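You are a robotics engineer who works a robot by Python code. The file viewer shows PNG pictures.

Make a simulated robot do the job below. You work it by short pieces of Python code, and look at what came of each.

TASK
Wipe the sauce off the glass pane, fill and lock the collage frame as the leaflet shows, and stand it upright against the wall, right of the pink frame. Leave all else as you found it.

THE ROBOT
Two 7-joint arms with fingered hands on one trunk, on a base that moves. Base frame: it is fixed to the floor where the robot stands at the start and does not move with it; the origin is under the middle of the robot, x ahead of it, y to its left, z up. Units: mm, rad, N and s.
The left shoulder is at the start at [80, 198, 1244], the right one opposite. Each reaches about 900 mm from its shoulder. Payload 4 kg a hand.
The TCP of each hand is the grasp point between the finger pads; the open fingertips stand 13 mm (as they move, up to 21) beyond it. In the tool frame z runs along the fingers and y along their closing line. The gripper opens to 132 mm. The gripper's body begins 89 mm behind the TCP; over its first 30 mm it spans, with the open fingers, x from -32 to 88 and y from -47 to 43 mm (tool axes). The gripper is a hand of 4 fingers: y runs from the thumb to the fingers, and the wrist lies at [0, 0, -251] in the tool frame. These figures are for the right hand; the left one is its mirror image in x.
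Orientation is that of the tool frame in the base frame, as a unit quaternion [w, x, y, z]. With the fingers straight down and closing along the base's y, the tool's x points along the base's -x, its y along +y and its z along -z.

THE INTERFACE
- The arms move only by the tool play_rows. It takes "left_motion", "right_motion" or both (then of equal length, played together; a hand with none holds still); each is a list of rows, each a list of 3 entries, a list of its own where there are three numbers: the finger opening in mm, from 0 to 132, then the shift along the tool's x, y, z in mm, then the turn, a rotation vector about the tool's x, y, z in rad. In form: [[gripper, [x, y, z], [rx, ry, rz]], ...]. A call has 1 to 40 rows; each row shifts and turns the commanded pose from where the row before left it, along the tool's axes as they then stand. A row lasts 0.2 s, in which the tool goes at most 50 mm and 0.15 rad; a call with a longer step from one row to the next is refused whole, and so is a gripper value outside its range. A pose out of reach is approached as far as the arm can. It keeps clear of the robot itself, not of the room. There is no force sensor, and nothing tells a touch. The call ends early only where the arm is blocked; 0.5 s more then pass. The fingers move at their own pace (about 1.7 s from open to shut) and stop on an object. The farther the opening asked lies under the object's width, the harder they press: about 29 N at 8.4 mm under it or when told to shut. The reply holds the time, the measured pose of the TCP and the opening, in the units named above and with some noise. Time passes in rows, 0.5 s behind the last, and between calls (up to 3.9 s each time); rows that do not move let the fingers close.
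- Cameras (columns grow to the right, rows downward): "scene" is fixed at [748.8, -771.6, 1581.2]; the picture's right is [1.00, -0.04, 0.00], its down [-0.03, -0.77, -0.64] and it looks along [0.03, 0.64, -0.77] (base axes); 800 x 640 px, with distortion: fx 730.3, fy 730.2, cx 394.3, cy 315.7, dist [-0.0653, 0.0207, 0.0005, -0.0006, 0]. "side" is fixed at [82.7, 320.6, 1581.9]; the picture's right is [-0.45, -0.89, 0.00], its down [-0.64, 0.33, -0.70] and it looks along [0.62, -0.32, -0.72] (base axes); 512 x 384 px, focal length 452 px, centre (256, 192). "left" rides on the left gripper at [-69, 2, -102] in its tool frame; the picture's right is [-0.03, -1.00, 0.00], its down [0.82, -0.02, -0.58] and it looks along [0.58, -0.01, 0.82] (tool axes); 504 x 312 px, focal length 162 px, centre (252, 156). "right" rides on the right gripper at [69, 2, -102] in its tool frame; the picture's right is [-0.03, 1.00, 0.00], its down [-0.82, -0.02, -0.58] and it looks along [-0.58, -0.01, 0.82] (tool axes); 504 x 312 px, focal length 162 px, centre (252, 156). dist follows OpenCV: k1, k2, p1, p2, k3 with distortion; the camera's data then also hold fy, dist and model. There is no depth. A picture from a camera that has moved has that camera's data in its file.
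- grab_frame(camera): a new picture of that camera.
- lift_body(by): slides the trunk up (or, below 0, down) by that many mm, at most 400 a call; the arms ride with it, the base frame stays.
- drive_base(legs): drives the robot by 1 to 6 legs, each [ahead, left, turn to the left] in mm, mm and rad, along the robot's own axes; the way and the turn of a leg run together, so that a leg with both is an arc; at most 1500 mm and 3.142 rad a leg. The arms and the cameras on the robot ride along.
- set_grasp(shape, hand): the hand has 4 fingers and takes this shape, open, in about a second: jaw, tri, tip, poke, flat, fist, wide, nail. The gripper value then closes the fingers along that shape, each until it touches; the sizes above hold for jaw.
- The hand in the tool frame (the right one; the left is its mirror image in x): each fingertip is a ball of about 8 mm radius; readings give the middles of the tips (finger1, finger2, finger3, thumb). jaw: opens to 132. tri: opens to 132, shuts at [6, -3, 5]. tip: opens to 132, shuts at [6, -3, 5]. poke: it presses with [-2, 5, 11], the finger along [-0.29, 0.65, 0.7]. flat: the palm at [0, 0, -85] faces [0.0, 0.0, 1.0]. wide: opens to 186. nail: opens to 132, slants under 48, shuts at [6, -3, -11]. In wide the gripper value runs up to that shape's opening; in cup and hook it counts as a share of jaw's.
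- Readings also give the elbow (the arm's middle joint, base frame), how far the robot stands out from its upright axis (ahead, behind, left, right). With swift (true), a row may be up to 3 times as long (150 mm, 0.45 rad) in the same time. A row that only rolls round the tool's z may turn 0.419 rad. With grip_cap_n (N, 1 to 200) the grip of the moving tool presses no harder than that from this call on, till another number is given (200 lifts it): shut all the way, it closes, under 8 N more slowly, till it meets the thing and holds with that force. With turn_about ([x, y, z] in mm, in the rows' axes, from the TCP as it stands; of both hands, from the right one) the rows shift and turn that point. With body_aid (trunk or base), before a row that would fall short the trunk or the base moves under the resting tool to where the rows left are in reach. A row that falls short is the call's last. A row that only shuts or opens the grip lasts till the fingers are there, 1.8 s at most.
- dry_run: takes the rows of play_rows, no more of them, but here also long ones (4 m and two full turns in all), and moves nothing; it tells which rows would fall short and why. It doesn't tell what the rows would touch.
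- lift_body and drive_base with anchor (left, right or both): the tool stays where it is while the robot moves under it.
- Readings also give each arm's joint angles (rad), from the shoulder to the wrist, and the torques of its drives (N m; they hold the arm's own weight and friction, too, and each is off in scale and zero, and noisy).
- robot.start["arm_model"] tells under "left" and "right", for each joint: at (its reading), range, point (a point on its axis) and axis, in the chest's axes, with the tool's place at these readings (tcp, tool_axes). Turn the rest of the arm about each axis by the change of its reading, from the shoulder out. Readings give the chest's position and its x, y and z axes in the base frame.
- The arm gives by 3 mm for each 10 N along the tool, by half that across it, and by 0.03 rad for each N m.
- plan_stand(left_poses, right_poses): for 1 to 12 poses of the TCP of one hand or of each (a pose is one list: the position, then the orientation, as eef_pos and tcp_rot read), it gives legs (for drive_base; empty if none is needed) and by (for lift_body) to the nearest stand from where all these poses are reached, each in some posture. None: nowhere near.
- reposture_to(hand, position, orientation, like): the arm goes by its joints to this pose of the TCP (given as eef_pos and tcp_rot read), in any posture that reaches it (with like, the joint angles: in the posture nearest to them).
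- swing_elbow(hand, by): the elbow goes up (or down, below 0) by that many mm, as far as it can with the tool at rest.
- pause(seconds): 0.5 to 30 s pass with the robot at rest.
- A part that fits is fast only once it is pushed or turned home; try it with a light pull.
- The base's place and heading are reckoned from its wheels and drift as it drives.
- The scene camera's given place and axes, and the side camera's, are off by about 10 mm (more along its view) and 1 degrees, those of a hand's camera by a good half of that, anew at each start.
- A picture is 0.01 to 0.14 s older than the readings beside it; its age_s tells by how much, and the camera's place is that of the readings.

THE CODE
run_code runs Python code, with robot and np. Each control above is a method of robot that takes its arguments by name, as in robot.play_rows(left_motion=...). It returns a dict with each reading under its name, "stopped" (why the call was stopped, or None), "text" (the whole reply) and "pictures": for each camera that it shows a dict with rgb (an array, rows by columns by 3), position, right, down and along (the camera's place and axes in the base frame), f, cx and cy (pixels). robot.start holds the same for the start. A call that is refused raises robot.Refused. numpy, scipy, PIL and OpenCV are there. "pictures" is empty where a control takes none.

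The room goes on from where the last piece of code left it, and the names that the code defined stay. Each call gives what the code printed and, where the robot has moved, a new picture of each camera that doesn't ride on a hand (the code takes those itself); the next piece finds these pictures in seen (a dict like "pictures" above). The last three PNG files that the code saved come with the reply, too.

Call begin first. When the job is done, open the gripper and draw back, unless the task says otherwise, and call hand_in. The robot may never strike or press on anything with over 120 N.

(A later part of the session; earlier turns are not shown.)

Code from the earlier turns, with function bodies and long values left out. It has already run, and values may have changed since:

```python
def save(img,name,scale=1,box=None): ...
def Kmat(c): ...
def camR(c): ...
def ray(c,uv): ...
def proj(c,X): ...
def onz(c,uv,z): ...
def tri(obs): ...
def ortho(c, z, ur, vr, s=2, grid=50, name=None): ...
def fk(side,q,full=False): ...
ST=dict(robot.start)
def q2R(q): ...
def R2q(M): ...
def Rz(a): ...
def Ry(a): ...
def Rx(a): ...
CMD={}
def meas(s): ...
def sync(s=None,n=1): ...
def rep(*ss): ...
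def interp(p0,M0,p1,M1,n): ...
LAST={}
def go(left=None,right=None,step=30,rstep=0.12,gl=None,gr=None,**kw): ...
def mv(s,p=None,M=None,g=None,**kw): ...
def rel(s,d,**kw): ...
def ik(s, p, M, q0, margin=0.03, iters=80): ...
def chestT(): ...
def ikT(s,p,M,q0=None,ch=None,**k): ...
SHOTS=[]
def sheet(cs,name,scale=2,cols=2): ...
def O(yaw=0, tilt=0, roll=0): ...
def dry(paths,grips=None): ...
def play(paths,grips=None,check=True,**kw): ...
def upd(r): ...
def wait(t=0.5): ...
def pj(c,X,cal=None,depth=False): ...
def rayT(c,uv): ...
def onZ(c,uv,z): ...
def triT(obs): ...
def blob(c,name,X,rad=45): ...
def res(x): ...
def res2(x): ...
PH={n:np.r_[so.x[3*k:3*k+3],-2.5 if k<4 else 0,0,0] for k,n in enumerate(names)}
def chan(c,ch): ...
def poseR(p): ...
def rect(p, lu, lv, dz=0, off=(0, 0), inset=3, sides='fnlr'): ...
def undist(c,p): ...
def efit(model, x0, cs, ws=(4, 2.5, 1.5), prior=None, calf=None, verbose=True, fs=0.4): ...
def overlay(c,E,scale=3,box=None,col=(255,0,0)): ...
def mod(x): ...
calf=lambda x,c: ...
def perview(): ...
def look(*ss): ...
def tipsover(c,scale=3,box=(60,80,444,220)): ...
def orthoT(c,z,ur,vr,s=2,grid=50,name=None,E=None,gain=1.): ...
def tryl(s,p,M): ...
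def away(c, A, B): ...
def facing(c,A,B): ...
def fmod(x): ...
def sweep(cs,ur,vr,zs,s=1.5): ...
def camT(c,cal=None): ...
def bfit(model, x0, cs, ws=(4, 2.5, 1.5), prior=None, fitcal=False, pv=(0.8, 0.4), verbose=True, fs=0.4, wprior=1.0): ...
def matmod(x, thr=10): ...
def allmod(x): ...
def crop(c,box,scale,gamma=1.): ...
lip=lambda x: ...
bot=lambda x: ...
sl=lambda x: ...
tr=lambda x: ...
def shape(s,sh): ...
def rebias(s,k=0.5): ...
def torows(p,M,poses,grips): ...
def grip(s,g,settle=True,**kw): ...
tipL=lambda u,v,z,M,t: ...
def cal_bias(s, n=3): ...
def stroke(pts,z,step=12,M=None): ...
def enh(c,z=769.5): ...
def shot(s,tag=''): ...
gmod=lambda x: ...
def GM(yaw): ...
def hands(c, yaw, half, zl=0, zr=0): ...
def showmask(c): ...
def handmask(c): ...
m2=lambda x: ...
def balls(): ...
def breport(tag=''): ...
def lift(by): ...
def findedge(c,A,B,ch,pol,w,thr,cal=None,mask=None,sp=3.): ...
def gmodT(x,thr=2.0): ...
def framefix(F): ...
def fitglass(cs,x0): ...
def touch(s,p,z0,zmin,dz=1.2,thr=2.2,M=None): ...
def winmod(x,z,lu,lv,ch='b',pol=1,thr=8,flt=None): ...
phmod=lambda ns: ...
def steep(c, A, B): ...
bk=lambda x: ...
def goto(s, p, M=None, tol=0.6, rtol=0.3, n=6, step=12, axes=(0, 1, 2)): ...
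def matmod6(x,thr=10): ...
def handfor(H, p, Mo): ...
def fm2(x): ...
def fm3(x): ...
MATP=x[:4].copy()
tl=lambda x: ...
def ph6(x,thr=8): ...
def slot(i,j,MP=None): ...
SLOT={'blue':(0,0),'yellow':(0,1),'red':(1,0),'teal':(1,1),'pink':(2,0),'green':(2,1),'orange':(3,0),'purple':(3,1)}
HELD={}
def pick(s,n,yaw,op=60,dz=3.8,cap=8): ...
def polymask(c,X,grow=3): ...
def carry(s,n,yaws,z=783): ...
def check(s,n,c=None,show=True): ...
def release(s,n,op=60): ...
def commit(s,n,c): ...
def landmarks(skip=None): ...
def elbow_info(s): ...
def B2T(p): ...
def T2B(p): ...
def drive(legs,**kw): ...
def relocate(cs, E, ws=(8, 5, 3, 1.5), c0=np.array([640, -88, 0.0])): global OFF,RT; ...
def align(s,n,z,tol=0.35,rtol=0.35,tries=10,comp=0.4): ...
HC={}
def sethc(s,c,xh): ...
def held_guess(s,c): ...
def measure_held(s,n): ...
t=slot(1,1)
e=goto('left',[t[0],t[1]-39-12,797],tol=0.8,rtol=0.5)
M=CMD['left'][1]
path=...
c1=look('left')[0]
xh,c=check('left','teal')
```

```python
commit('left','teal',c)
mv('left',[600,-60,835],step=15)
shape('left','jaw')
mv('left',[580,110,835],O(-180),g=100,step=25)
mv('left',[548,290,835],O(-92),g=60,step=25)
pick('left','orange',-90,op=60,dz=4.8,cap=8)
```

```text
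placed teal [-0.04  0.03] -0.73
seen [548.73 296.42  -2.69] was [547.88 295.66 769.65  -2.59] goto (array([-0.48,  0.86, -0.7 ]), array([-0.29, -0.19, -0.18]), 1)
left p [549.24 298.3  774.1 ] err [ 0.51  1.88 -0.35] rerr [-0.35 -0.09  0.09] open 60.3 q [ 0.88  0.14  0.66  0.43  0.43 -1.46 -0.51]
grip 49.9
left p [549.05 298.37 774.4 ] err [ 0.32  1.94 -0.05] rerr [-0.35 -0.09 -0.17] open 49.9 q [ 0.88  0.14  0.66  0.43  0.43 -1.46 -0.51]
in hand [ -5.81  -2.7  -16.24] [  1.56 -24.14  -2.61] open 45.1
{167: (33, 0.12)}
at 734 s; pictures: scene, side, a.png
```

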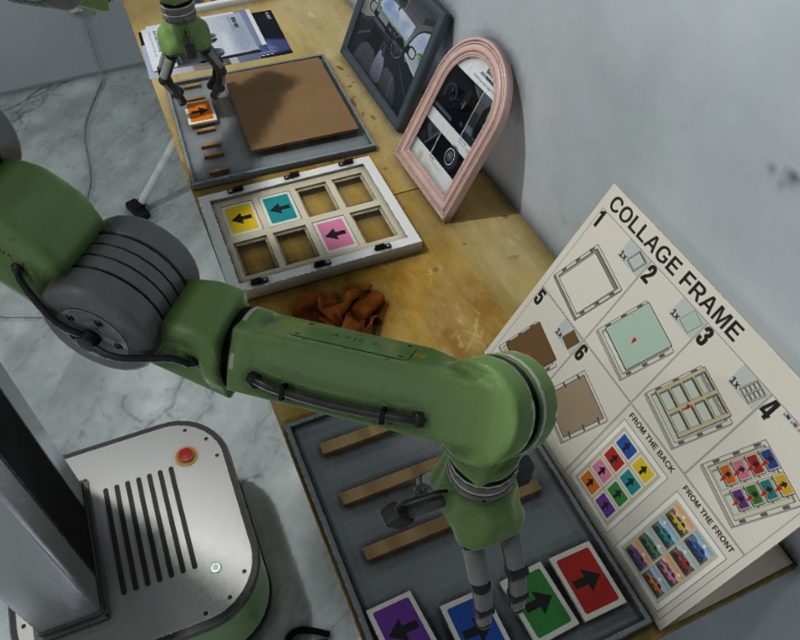

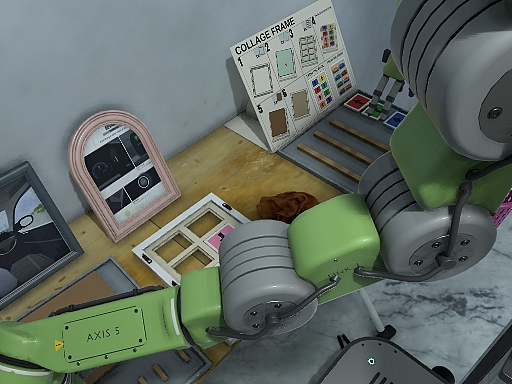

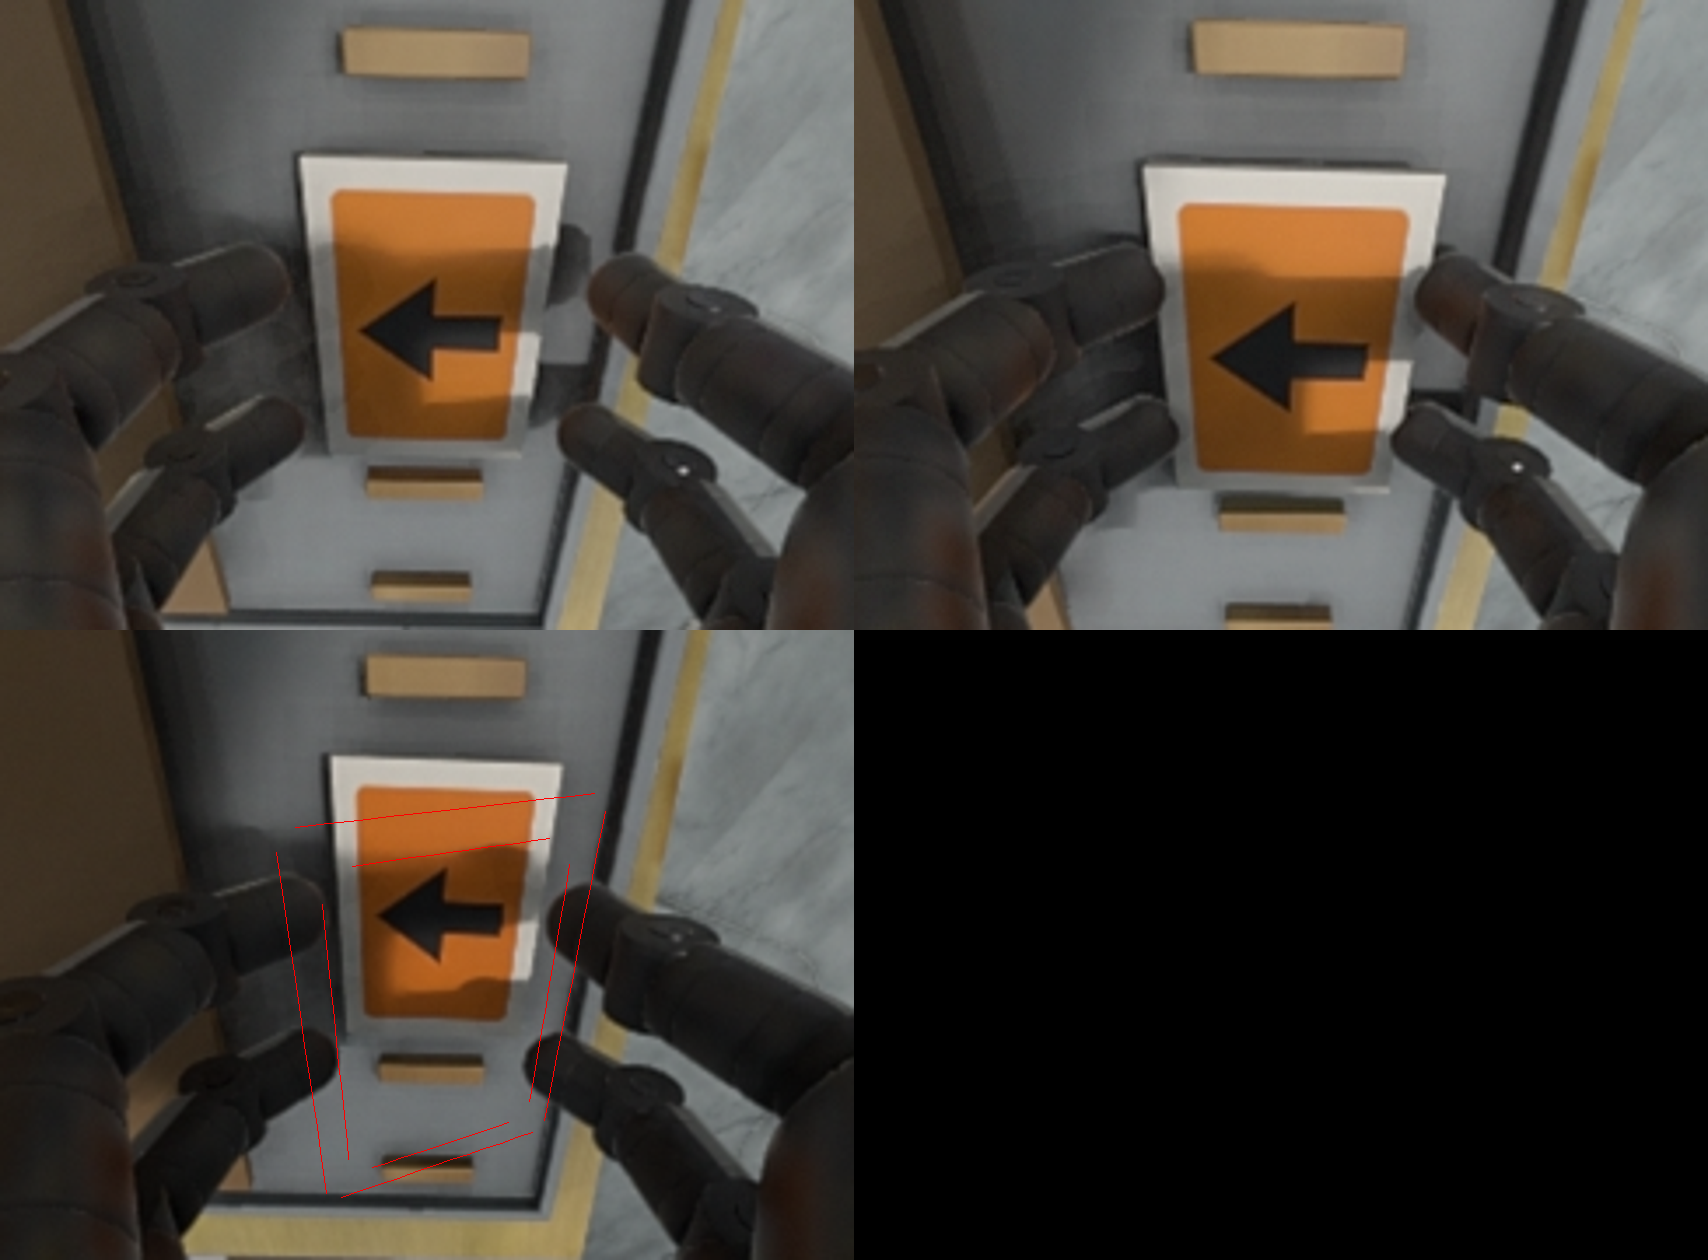

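```python
for c in SHOTS[-3:]:
    x=bfit(lambda x:ph6(np.r_[x,0,0]),[548.7,296.4,769.6,-2.6],[c],ws=(6,4,2,1.5),pv=None,verbose=False)
    p,Mh=c['tool'];print(c['id'],x,'tool',p,'in tool',Mh.T@(x[:3]-p),np.median(np.abs(LAST['so'].fun)),len(LAST['obs']))
    print(c['tips'])
print(HC)
C,Rc=camT(c);print('yellow in tool',Mh.T@(C+Rc.T@HC['left'][0]-p))
```

```text
165 [548.75 296.66 769.04  -2.73] tool [546.73 296.99 789.7 ] in tool [-0.11  2.   20.67] 0.08443986790934233 7
[[-18.0, 38.1, 4.7], [19.0, 38.0, 5.0], [18.4, -37.5, 4.8], [-18.2, -39.2, 5.9]]
166 [547.96 295.46 770.1   -2.78] tool [549.05 298.37 774.4 ] in tool [-2.93 -0.96  4.32] 0.09710938636376198 7
[[-17.4, 33.8, 5.1], [17.9, 33.3, 4.8], [17.9, -32.5, 5.5], [-17.8, -32.6, 5.2]]
167 [548.19 293.65 770.19  -3.28] tool [550.1  296.59 810.5 ] in tool [-2.79 -1.84 40.32] 0.0920371406014251 6
[[-18.3, 29.9, 5.3], [18.4, 30.8, 5.0], [17.7, -30.1, 4.8], [-17.4, -29.9, 4.5]]
{'left': (array([  1.  ,  -9.33, 125.29]), array([[ 1.  ,  0.02,  0.  ],
       [ 0.02, -0.82,  0.57],
       [ 0.01, -0.57, -0.82]]))}
yellow in tool [-0.54  0.03  3.18]
at 734 s; pictures: none, as the robot has not moved
```

```python
def pick(s,n,yaw,op=60,dz=3.4,cap=8):
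    P_=PH[n];M=O(yaw+P_[3])
    mv(s,[P_[0],P_[1],815],M,g=op,step=25)
    e=goto(s,[P_[0],P_[1],790],M,tol=0.9,rtol=0.4);c=look(s)[0]
    xx=bfit(lambda x:ph6(np.r_[x[:2],P_[2],x[2],0,0]),[P_[0],P_[1],P_[3]],[c],ws=(5,3,1.5),pv=None,verbose=False);print('seen',xx,'was',P_,'goto',e)
    M=O(yaw+xx[2]);mv(s,[xx[0],xx[1],P_[2]+dz],M,step=4);rep(s)
    print('grip',grip(s,45 if op<70 else 68,grip_cap_n=cap));rep(s);c1=look(s)[0]
    p,Mh=c1['tool'];x1=bfit(lambda x:ph6(np.r_[x,0,0]),[xx[0],xx[1],P_[2],xx[2]],[c1],ws=(5,3,1.5),pv=None,verbose=False);print('at grip, in tool',Mh.T@(x1[:3]-p),x1[3]-xx[2])
    sethc(s,c1,np.r_[x1,0,0])
    p0=CMD[s][0];play({s:[(p0+[0,0,z],M) for z in (1.5,3.5,6,10,15,21,28,35,39)]});c2=look(s)[0]
    p,Mh=c2['tool']
    xh=bfit(ph6,held_guess(s,c2),[c2],ws=(3,2,1.5),pv=None,verbose=False,prior=lambda x:x[4:6]/0.6);HELD[s]=(Mh.T@(xh[:3]-p),Mh.T@poseR(xh));sethc(s,c2,xh)
    print('in hand',HELD[s][0],xh[3:]-[xx[2],0,0],'open',ST[s+'_opening']);perview()
    sheet([crop(c,(130,40,374,220),3.5,0.8),crop(c1,(130,40,374,220),3.5,0.8),overlay(c2,ph6(xh),3.5,(130,40,374,220))],'a.png',1,2)
PH['orange']=np.array([548.2,295.3,769.65,-2.9])
pick('left','orange',-90,op=60,dz=3.3,cap=8)
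```

```text
seen [547.79 294.32  -3.3 ] was [548.2  295.3  769.65  -2.9 ] goto (array([-0.12,  0.44, -0.6 ]), array([ 0.06, -0.1 , -0.37]), 1)
left p [546.9  294.57 773.8 ] err [-0.89  0.25  0.85] rerr [ 0.06 -0.1   0.03] open 59.6 q [ 0.88  0.12  0.68  0.44  0.42 -1.46 -0.51]
grip 51.0
left p [546.9  294.57 774.  ] err [-0.89  0.25  1.05] rerr [ 0.06 -0.1   0.03] open 51.0 q [ 0.88  0.11  0.68  0.44  0.42 -1.46 -0.51]
at grip, in tool [-1.5   1.52  3.93] 0.004994266696042526
in hand [-2.53 -0.98  3.28] [-0.04  0.1  -0.  ] open 51.0
{170: (157, 0.06)}
at 743 s; pictures: scene, side, a.png
```

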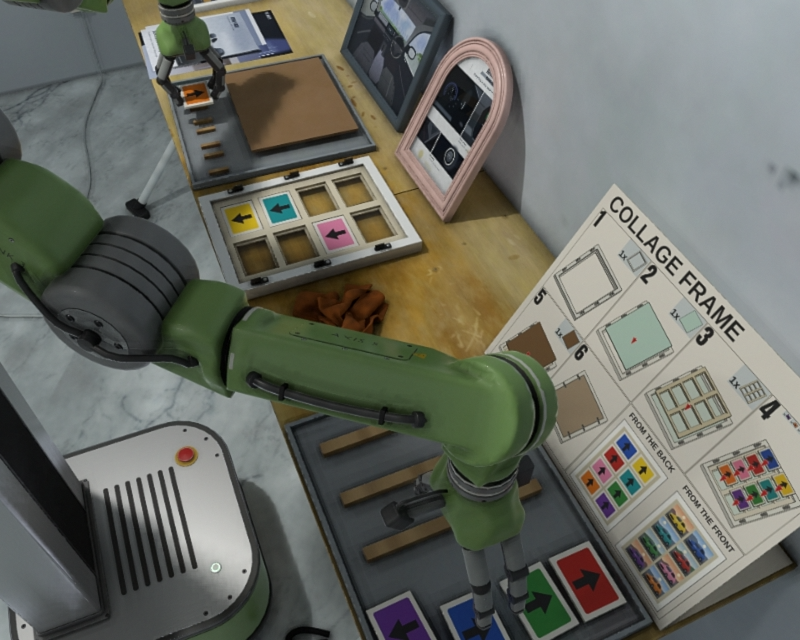

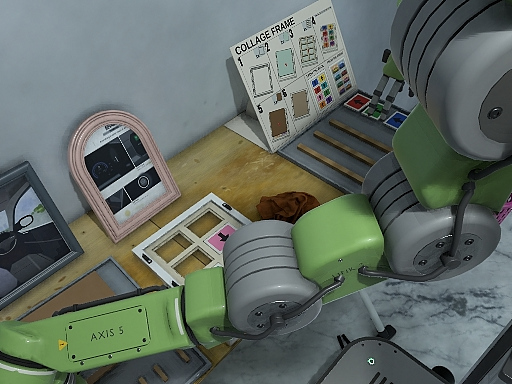

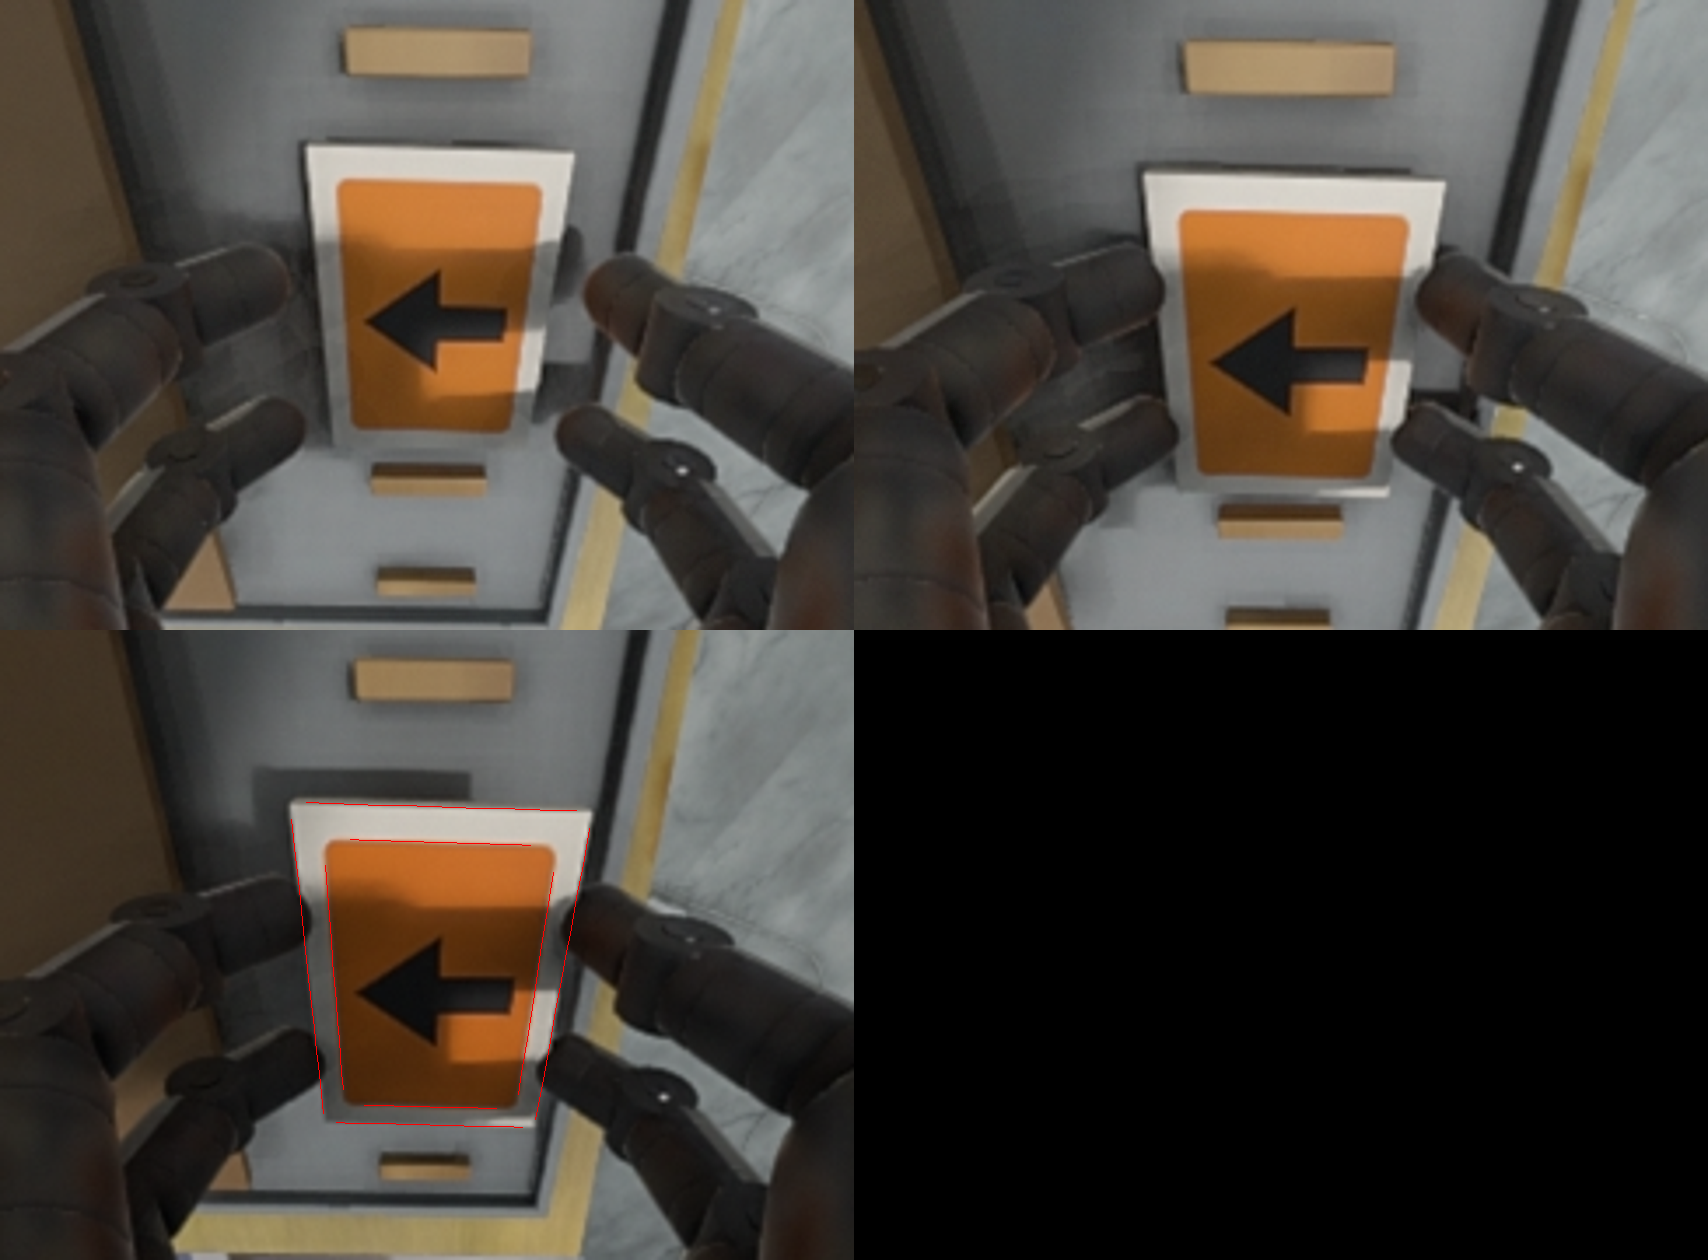

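```python
go(left=(np.array([560,250,900.]),None),right=(np.array([620,-720,940.]),None),step=20)
print(lift(-70));print(ST['chest position'])
mv('left',[600,180,830],step=20)
carry('left','orange',(-180,-270),787)
e,xh,c=align('left','orange',787,comp=0.3);rep('left')
sheet([overlay(c,ph6(xh)+landmarks(),3.5,(100,20,404,240))],'a.png',1,1)
```

```text
-68.09999999999991
[257.3, -163.5, 1350.2]
 offset [-0.95 -0.99 -0.07] height 14.8 tilt [-0.08  0.14] edges 7 0.1 | n 593 0.17
 offset [-0.38  0.45 -0.03] height 14.9 tilt [-0.06  0.17] edges 7 0.08 | n 572 0.16
 offset [-0.01  0.96 -0.  ] height 15.3 tilt [-0.06  0.15] edges 7 0.07 | n 552 0.15
 offset [-0.86  0.7  -0.03] height 15.7 tilt [-0.06  0.19] edges 7 0.09 | n 600 0.16
 offset [-0.51  0.56 -0.03] height 15.7 tilt [-0.07  0.19] edges 7 0.09 | n 603 0.16
 offset [-0.52  0.56 -0.04] height 15.7 tilt [-0.07  0.2 ] edges 7 0.09 | n 596 0.16
 offset [-0.08  0.57 -0.03] height 15.2 tilt [-0.06  0.15] edges 7 0.08 | n 569 0.15
final [-0.09  0.27 -0.03]
left p [ 740.61 -137.02  785.9 ] err [-1.56  0.45 -1.1 ] rerr [0.08 0.01 0.01] open 51.0 q [-0.19  0.2   0.66  0.62  0.55 -1.78 -2.4 ]
at 765 s; pictures: scene, side, a.png
```

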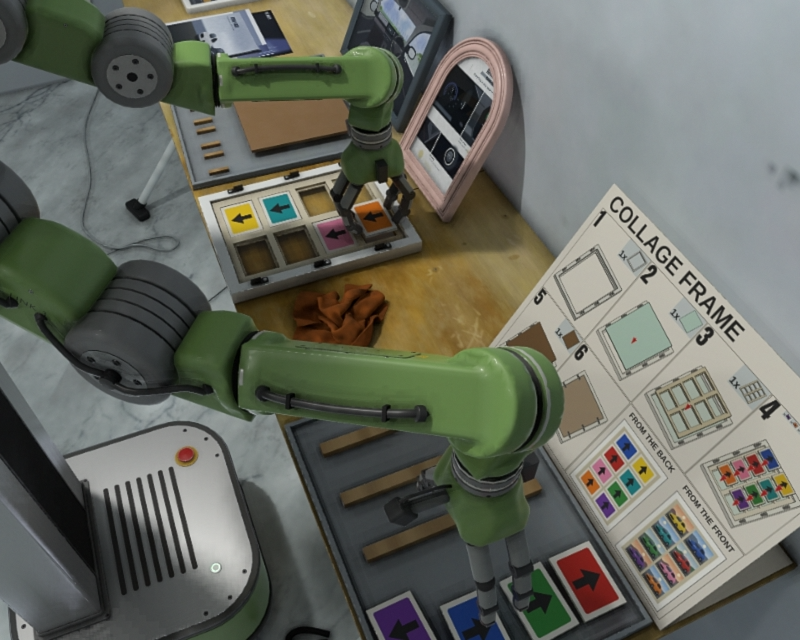

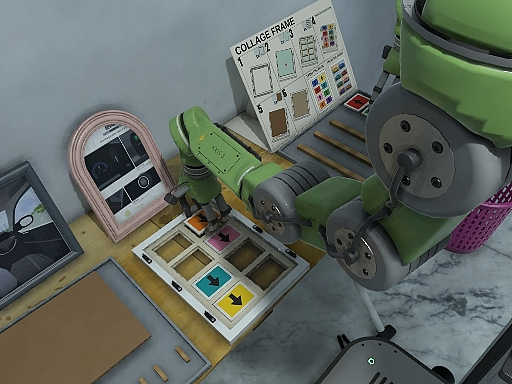

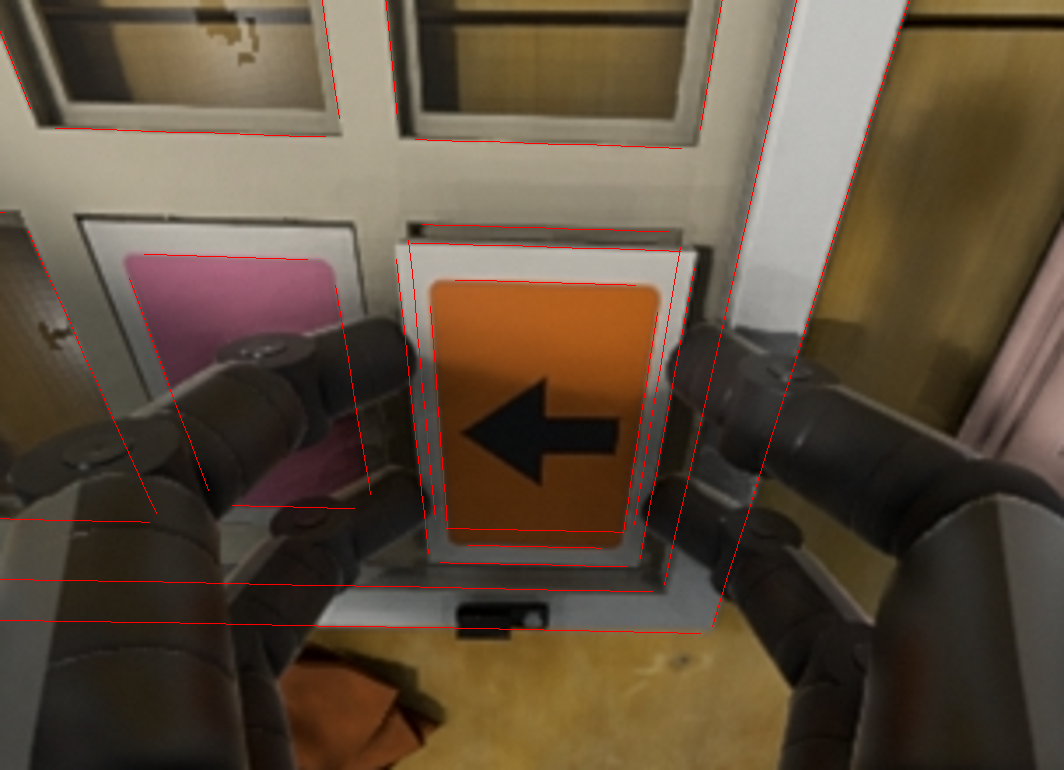

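```python
cA=c
xh=release('left','orange',op=58);cB=SHOTS[-1]
sheet([crop(cB,(60,0,444,240),3.5,0.9)],'a.png',1,1)
```

```text
orange lies at [-0.36  3.16] height 2.1 yaw -0.44 tilt [0.04 3.58] sd [0.21 0.35 0.96 0.46 2.7  1.04] n 71
at 771 s; pictures: scene, side, a.png
```

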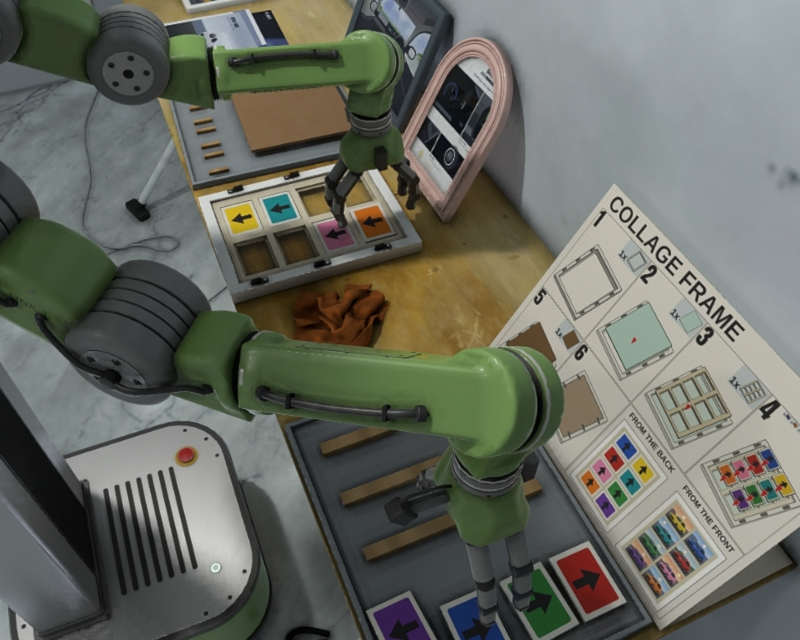

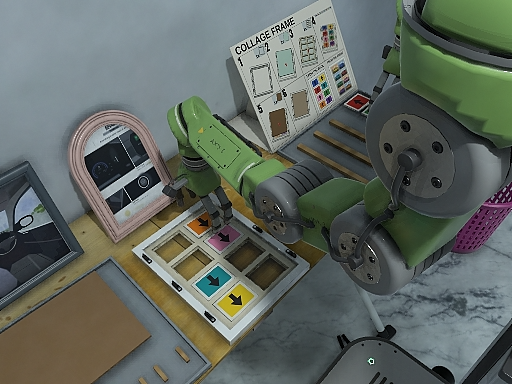

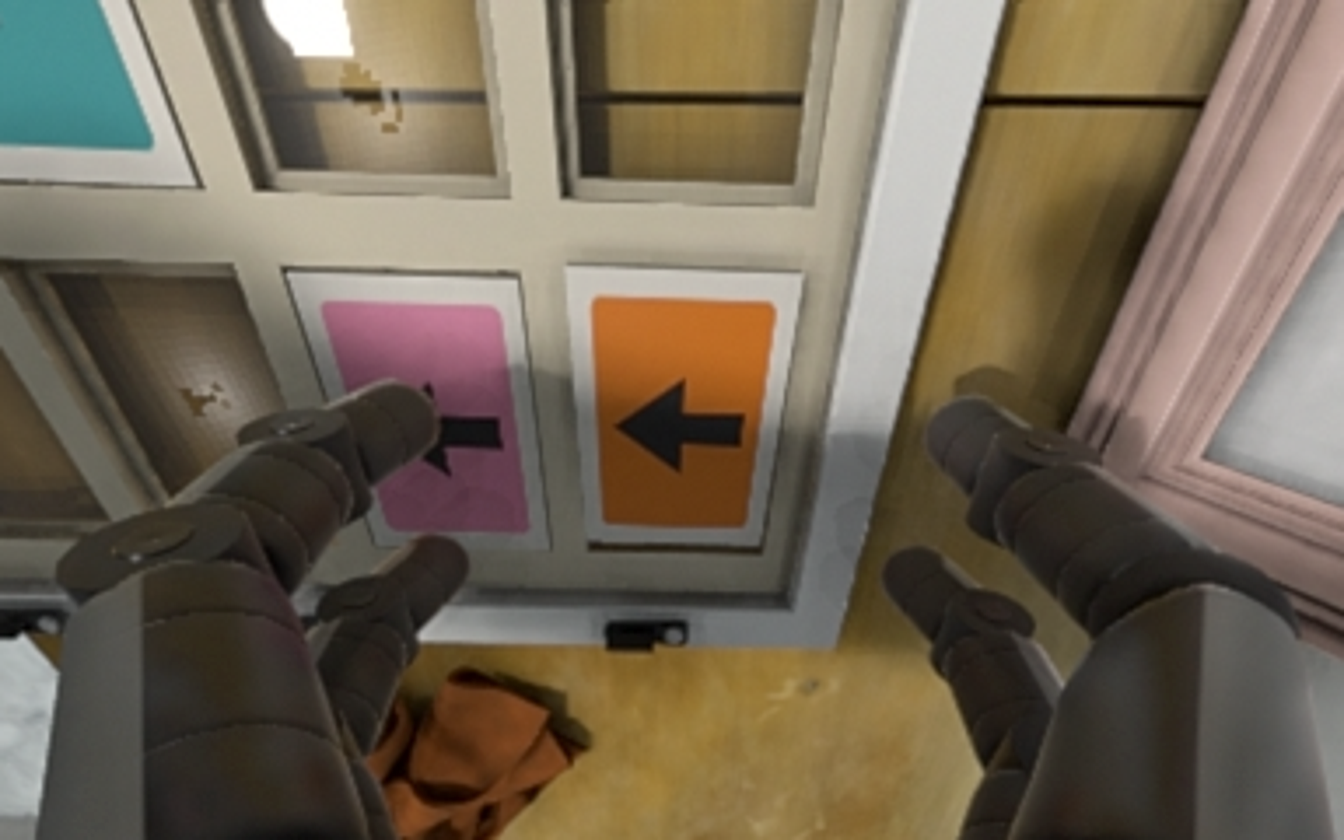

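```python
print([(c['id'],c['side'][0],c['tag'],tuple(np.round(c['tool'][0]).astype(int)) if 'tool' in c else None) for c in SHOTS[:70]])
ims=[]
for c in (cA,cB,SHOTS[164],SHOTS[161]):
    for z in (761,):
        ims.append(orthoT(c,z,(570,730),(-180,0),s=4,grid=0,gain=1.3))
sheet(ims,'a.png',1,2)
```

```text
[(0, 'l', '', (np.int64(600), np.int64(101), np.int64(880))), (1, 'r', '', (np.int64(620), np.int64(-590), np.int64(882))), (2, 'l', '', (np.int64(641), np.int64(-19), np.int64(859))), (3, 'r', '', (np.int64(620), np.int64(-759), np.int64(870))), (4, 'l', '', (np.int64(561), np.int64(203), np.int64(869))), (5, 'r', '', (np.int64(561), np.int64(-759), np.int64(870))), (6, 'l', '', (np.int64(540), np.int64(201), np.int64(841))), (7, 'r', '', (np.int64(542), np.int64(-758), np.int64(848))), (8, 'l', '', (np.int64(537), np.int64(123), np.int64(831))), (9, 'r', '', (np.int64(545), np.int64(-648), np.int64(836))), (10, 'l', '', (np.int64(602), np.int64(202), np.int64(850))), (11, 'r', '', (np.int64(663), np.int64(-740), np.int64(849))), (12, 'l', '', (np.int64(600), np.int64(172), np.int64(850))), (13, 'r', '', (np.int64(650), np.int64(-731), np.int64(852))), (14, 'l', '', (np.int64(560), np.int64(201), np.int64(851))), (15, 'r', '', (np.int64(640), np.int64(-731), np.int64(851))), (16, 'l', '', (np.int64(558), np.int64(201), np.int64(850))), (17, 'r', '', (np.int64(639), np.int64(-740), np.int64(851))), (18, 'l', '', (np.int64(568), np.int64(171), np.int64(841))), (19, 'r', '', (np.int64(658), np.int64(-721), np.int64(840))), (20, 'l', '', (np.int64(620), np.int64(230), np.int64(840))), (21, 'r', '', (np.int64(690), np.int64(-689), np.int64(840))), (22, 'l', '', (np.int64(640), np.int64(181), np.int64(839))), (23, 'r', '', (np.int64(659), np.int64(-739), np.int64(841))),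 (24, 'l', '', (np.int64(591), np.int64(180), np.int64(820))), (25, 'r', '', (np.int64(639), np.int64(-742), np.int64(820))), (26, 'l', '', (np.int64(559), np.int64(201), np.int64(832))), (27, 'r', '', (np.int64(620), np.int64(-760), np.int64(829))), (28, 'l', '', (np.int64(600), np.int64(60), np.int64(870))), (29, 'l', '', (np.int64(600), np.int64(-79), np.int64(851))), (30, 'l', '', (np.int64(719), np.int64(-81), np.int64(832))), (31, 'l', '', (np.int64(648), np.int64(-38), np.int64(831))), (32, 'l', '', (np.int64(651), np.int64(39), np.int64(829))), (33, 'r', '', (np.int64(619), np.int64(-580), np.int64(859))), (34, 'r', '', (np.int64(581), np.int64(-571), np.int64(830))), (35, 'r', '', (np.int64(700), np.int64(-572), np.int64(832))), (36, 'r', '', (np.int64(641), np.int64(-500), np.int64(831))), (37, 'r', '', (np.int64(639), np.int64(-641), np.int64(832))), (38, 'r', '', (np.int64(619), np.int64(-310), np.int64(860))), (39, 'r', '', (np.int64(618), np.int64(-311), np.int64(860))), (40, 'r', '', (np.int64(618), np.int64(-310), np.int64(860))), (41, 'l', '', (np.int64(650), np.int64(-18), np.int64(765))), (42, 'r', '', (np.int64(620), np.int64(-401), np.int64(764))), (43, 'r', '', (np.int64(660), np.int64(-403), np.int64(879))), (44, 'r', '', (np.int64(660), np.int64(-403), np.int64(879))), (45, 'r', '', (np.int64(660), np.int64(-403), np.int64(879))), (46, 'r', '', (np.int64(660), np.int64(-403), np.int64(879))), (47, 'r', '', (np.int64(660), np.int64(-403), np.int64(879))), (48, 'r', '', (np.int64(660), np.int64(-403), np.int64(879))), (49, 'r', '', (np.int64(660), np.int64(-403), np.int64(879))), (50, 'r', '', (np.int64(660), np.int64(-403), np.int64(879))), (51, 'r', '', (np.int64(660), np.int64(-403), np.int64(879))), (52, 'r', '', (np.int64(660), np.int64(-403),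 np.int64(879))), (53, 'r', '', (np.int64(660), np.int64(-403), np.int64(879))), (54, 'r', '', (np.int64(660), np.int64(-403), np.int64(879))), (55, 'r', '', (np.int64(612), np.int64(-284), np.int64(772))), (56, 'r', '', (np.int64(612), np.int64(-284), np.int64(772))), (57, 'r', '', (np.int64(611), np.int64(-286), np.int64(899))), (58, 'l', '', (np.int64(645), np.int64(-521), np.int64(817))), (59, 'r', '', (np.int64(641), np.int64(-640), np.int64(889))), (60, 'l', '', (np.int64(642), np.int64(-521), np.int64(783))), (61, 'l', '', (np.int64(643), np.int64(-520), np.int64(783))), (62, 'r', '', (np.int64(651), np.int64(-598), np.int64(789))), (63, 'l', '', (np.int64(643), np.int64(-520), np.int64(783))), (64, 'l', '', (np.int64(643), np.int64(-520), np.int64(783))), (65, 'l', '', (np.int64(643), np.int64(-520), np.int64(782))), (66, 'l', '', (np.int64(644), np.int64(-514), np.int64(788))), (67, 'l', '', (np.int64(644), np.int64(-514), np.int64(787))), (68, 'l', '', (np.int64(644), np.int64(-514), np.int64(787))), (69, 'l', '', (np.int64(641), np.int64(-500), np.int64(827)))]
at 771 s; pictures: a.png
```

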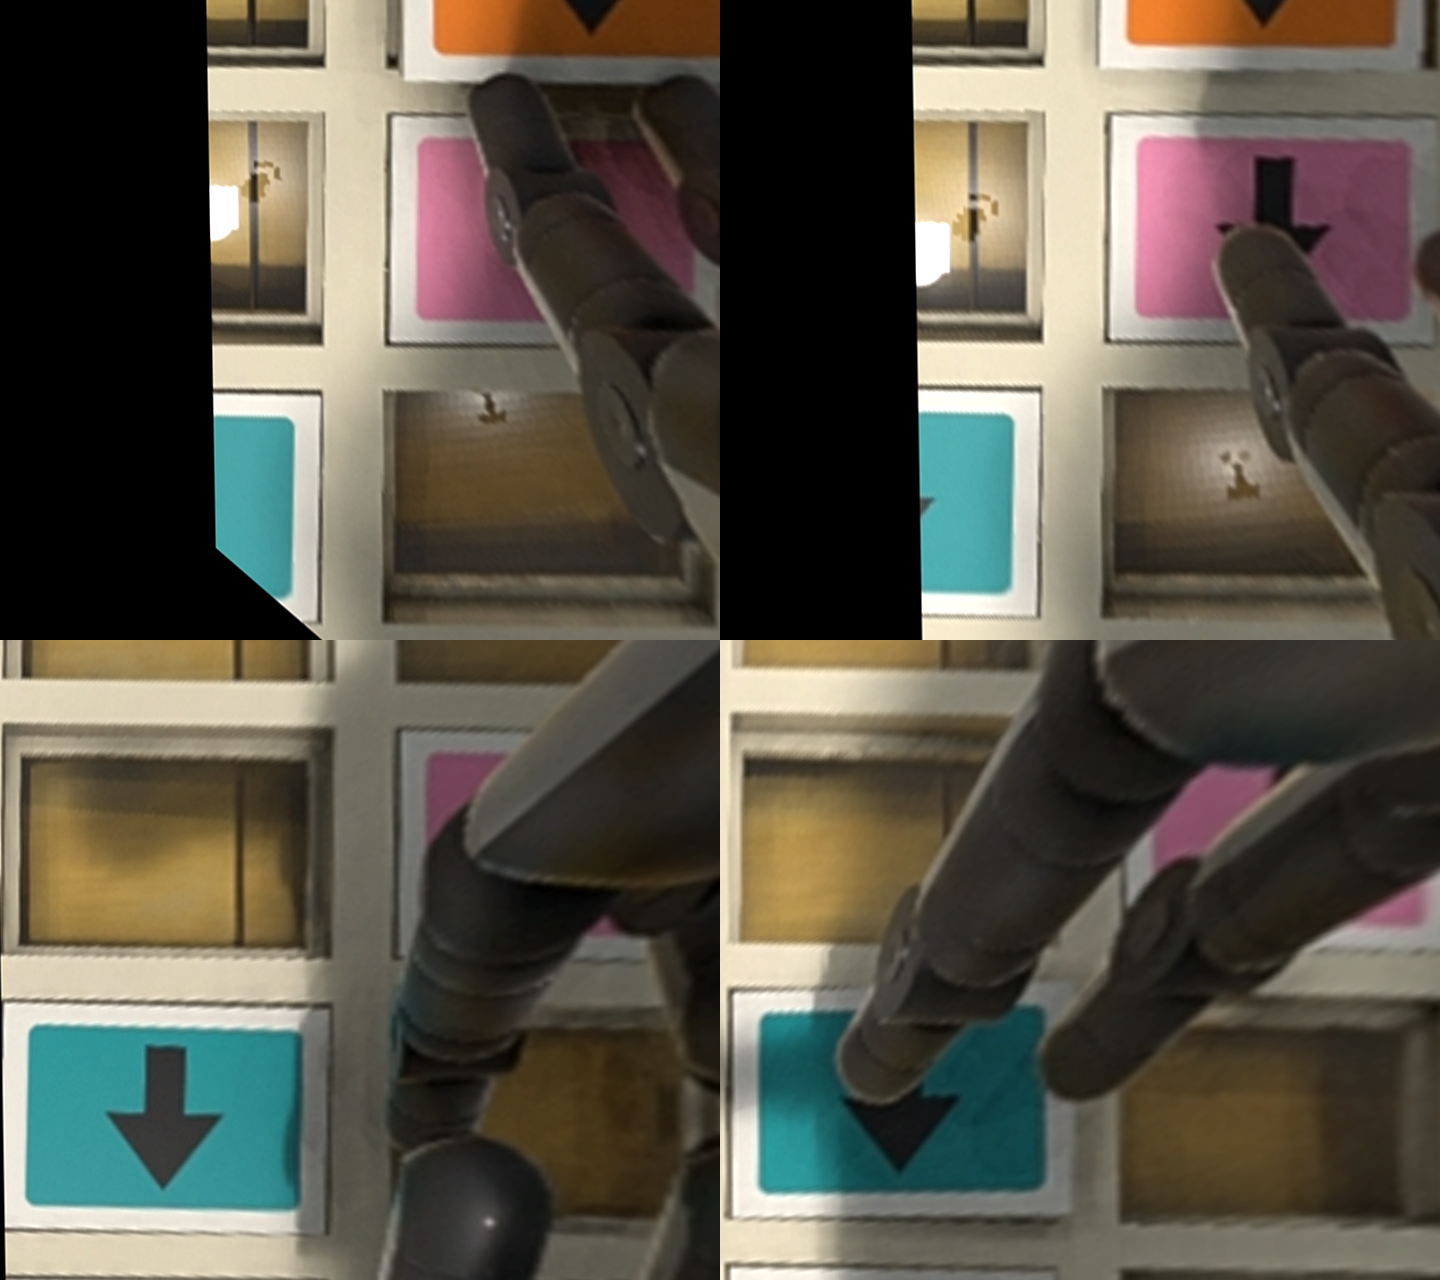

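```python
def nudge(s,n,xh,d,off=0,zc=781.3,extra=2.6):
    # d: unit direction of the push in the mat's axes, e.g. (0,-1); the finger starts on the raised side
    t=slot(*SLOT[n]);D=Rz(MATP[3])@np.array([d[0],d[1],0.]);half=27.1 if d[0] else 39.1;side=np.array([-D[1],D[0],0])
    over=max(0,-(xh[:2]-t[:2])@D[:2]);a=t-D*(half+over+10.5)+side*off;b=t-D*(half+6.1-extra)+side*off
    M=CMD[s][1];print(goto(s,[a[0],a[1],795],tol=0.8,rtol=0.5));rebias(s,0.5)
    k=int(np.linalg.norm(b-a)/0.8)+1
    play({s:[(np.r_[a[:2],z],M) for z in (791,787,783.5,zc)]+[(np.r_[(a+(b-a)*f)[:2],zc],M) for f in np.arange(1,k+1)/k]});rep(s)
    p=CMD[s][0];play({s:[(p-D*2+[0,0,2],M),(p-D*4+[0,0,8],M),(p-D*4+[0,0,18],M)]})
xo=xh.copy()
rel('left',[0,20,12],step=10);shape('left','poke')
nudge('left','orange',xo,(0,-1))
mv('left',[741,-125,812],step=10)
xh,c=check('left','orange');sheet([crop(c,(100,0,404,220),3.5,0.9)],'a.png',1,1)
```

```text
(array([-0.39,  0.61, -0.7 ]), array([0.08, 0.01, 0.01]), 2)
left p [741.13 -93.19 781.8 ] err [-0.79 -0.13  0.5 ] rerr [-0.24  0.07  0.01] open 0.2 q [-0.1   0.18  0.66  0.64  0.55 -1.78 -2.5 ]
orange lies at [-0.47  0.36] height 0.6 yaw 0.44 tilt [-2.33 -4.1 ] sd [0.36 0.7  2.15 1.36 6.69 7.44] n 47
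at 783 s; pictures: scene, side, a.png
```

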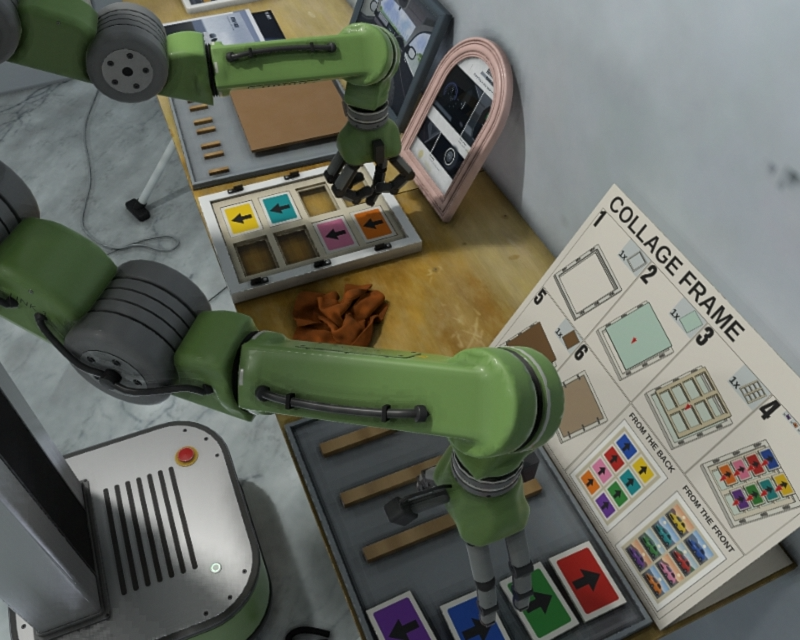

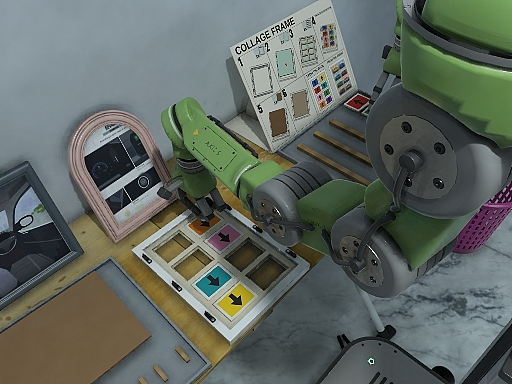

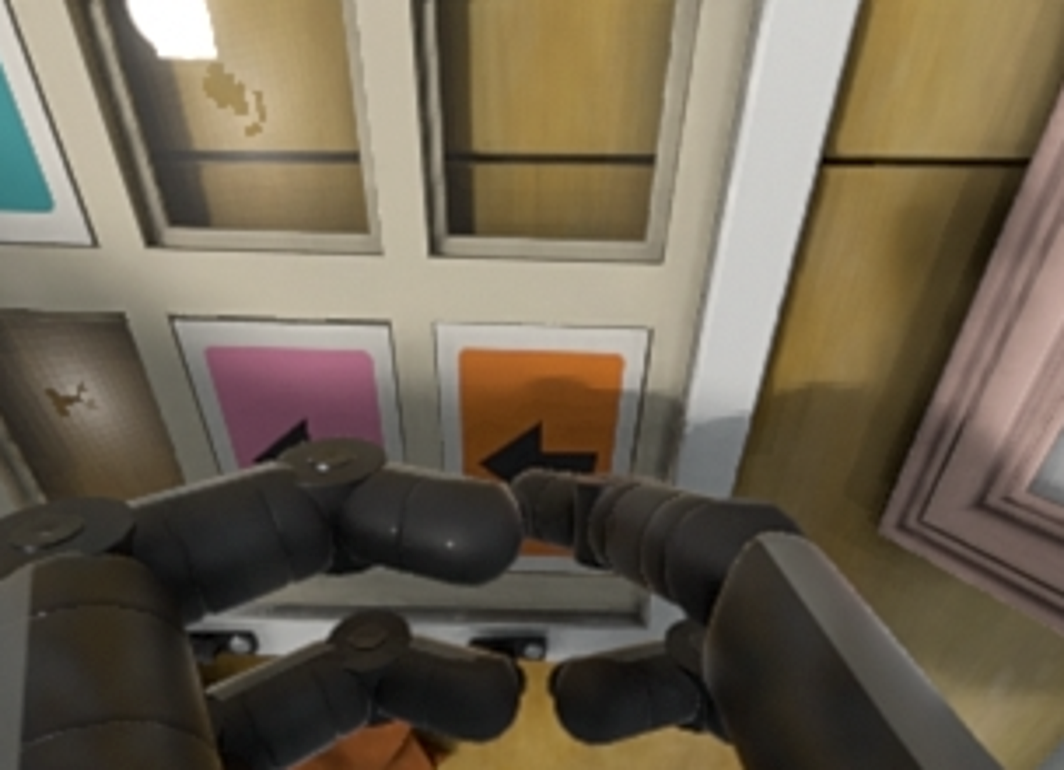

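```python
mv('left',[735,-190,810],step=15)
xh,c=check('left','orange');sheet([crop(c,(100,0,404,220),3.5,0.9)],'a.png',1,1)
```

```text
orange lies at [-0.47 -0.12] height -0.4 yaw -0.49 tilt [0.21 0.54] sd [0.2  0.53 0.88 0.33 3.8  2.14] n 96
at 785 s; pictures: scene, side, a.png
```

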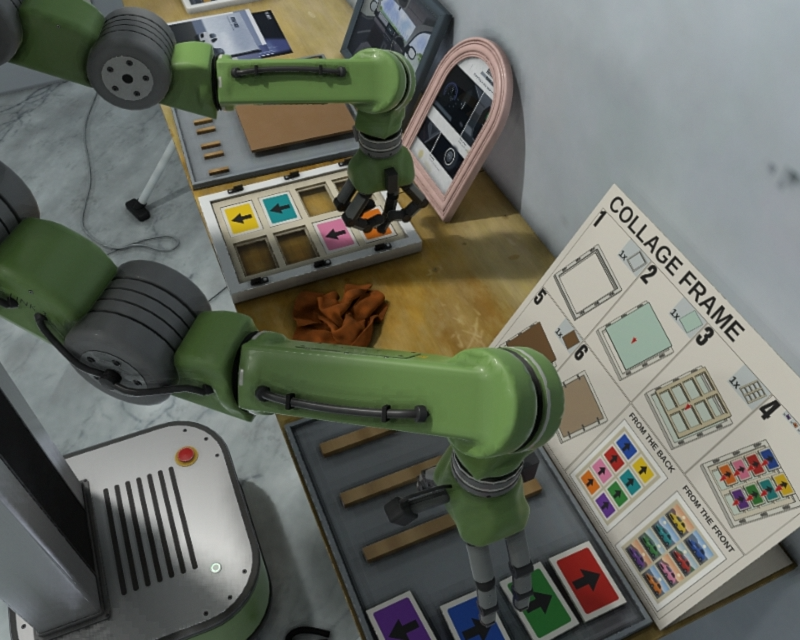

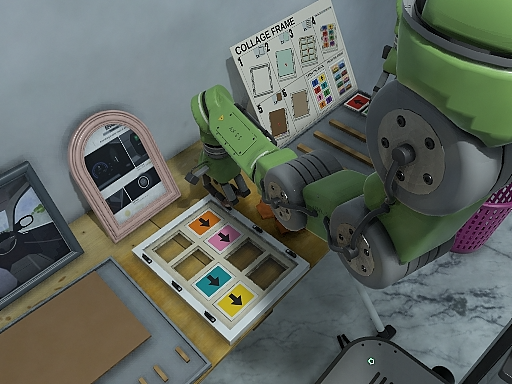

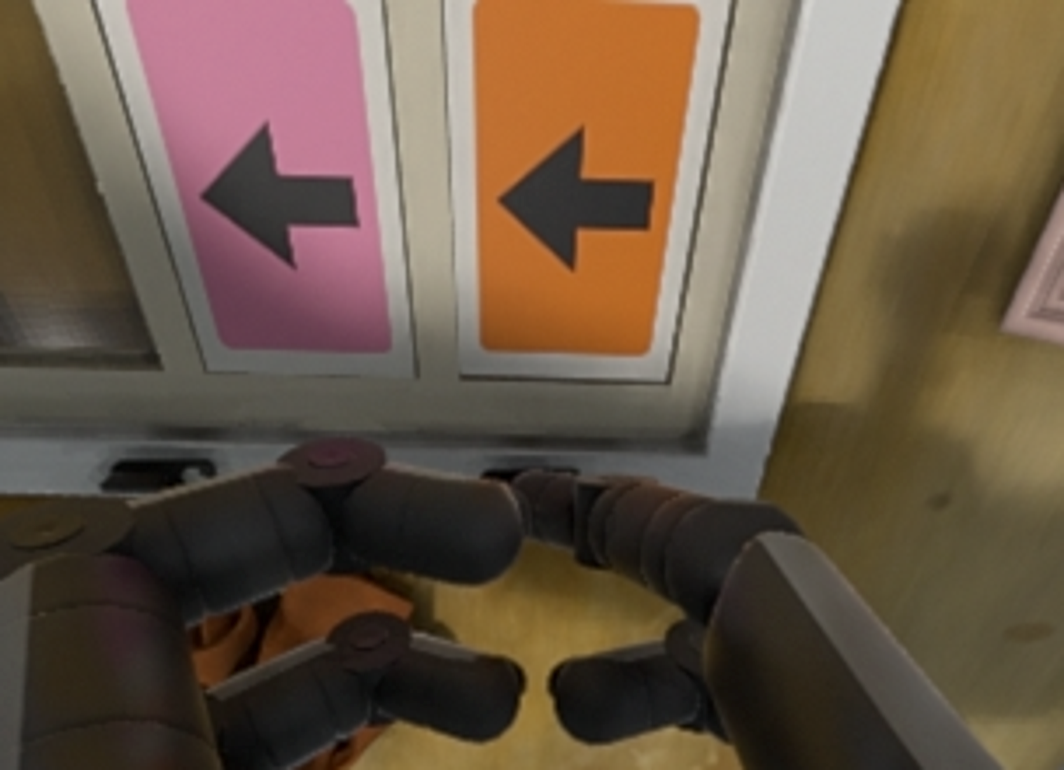

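```python
commit('left','orange',c)
mv('left',[700,-120,860],step=20);shape('left','jaw')
mv('left',[620,60,900],O(-180),step=30);mv('left',[560,230,950],O(-90),step=30)
mv('right',[620,-720,950],step=25)
print(lift(-75),ST['chest position']);rep()
print([j['range'] for j in robot.start['arm_model']['right']['joints']] if 'joints' in robot.start['arm_model']['right'] else robot.start['arm_model']['right'])
```

```text
placed orange [-0.49  0.07] -0.51
-72.29999999999995 [256.5, -163.2, 1275.3]
left p [560.96 229.58 873.6 ] err [ 0.96 -0.42 -1.4 ] rerr [-0.38  0.15 -0.47] open 131.4 q [ 0.75 -0.4   1.53  0.71  0.86 -2.33  0.1 ]
right p [ 617.4  -720.25  876.6 ] err [-2.6  -0.25  1.6 ] rerr [ 0.09 -0.13 -0.05] open 131.5 q [ 0.67 -0.08  1.15  0.84  2.19  2.47 -0.06]
{'at': [-0.40649, -0.72012, 1.60448, 1.17688, 1.84726, 2.86007, 0.68312], 'range': [[-1.8675, 1.8675], [-1.15192, 2.16421], [-0.45379, 1.65806], [0.03491, 2.56563], [-2.86234, 2.86234], [-2.86234, 2.86234], [-3.00197, 3.00197]], 'point': [[78.3, -198.2, 100.2], [78.5, -198.1, 0.1], [-23.1, -241.9, -126.2], [117.3, -181.4, -204.6], [211.9, -140.7, -190.3], [379.9, -68.4, -92.3], [380.1, -68.3, -162.3]], 'axis': [[0.0012, 0.0005, -1.0], [0.3954, -0.9185, 0.0], [0.3954, -0.9185, 0.0], [0.3954, -0.9185, 0.0], [0.8096, 0.3486, 0.4722], [0.6728, 0.547, -0.4981], [0.002, 0.0013, -1.0]], 'slides': [False, False, False, False, False, False, False], 'tcp': [380.4, -68.0, -343.6], 'tool_axes': [[-1.0, 0.0003, -0.002], [0.0003, 1.0, 0.0013], [0.002, 0.0013, -1.0]]}
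at 797 s; pictures: scene, side
```

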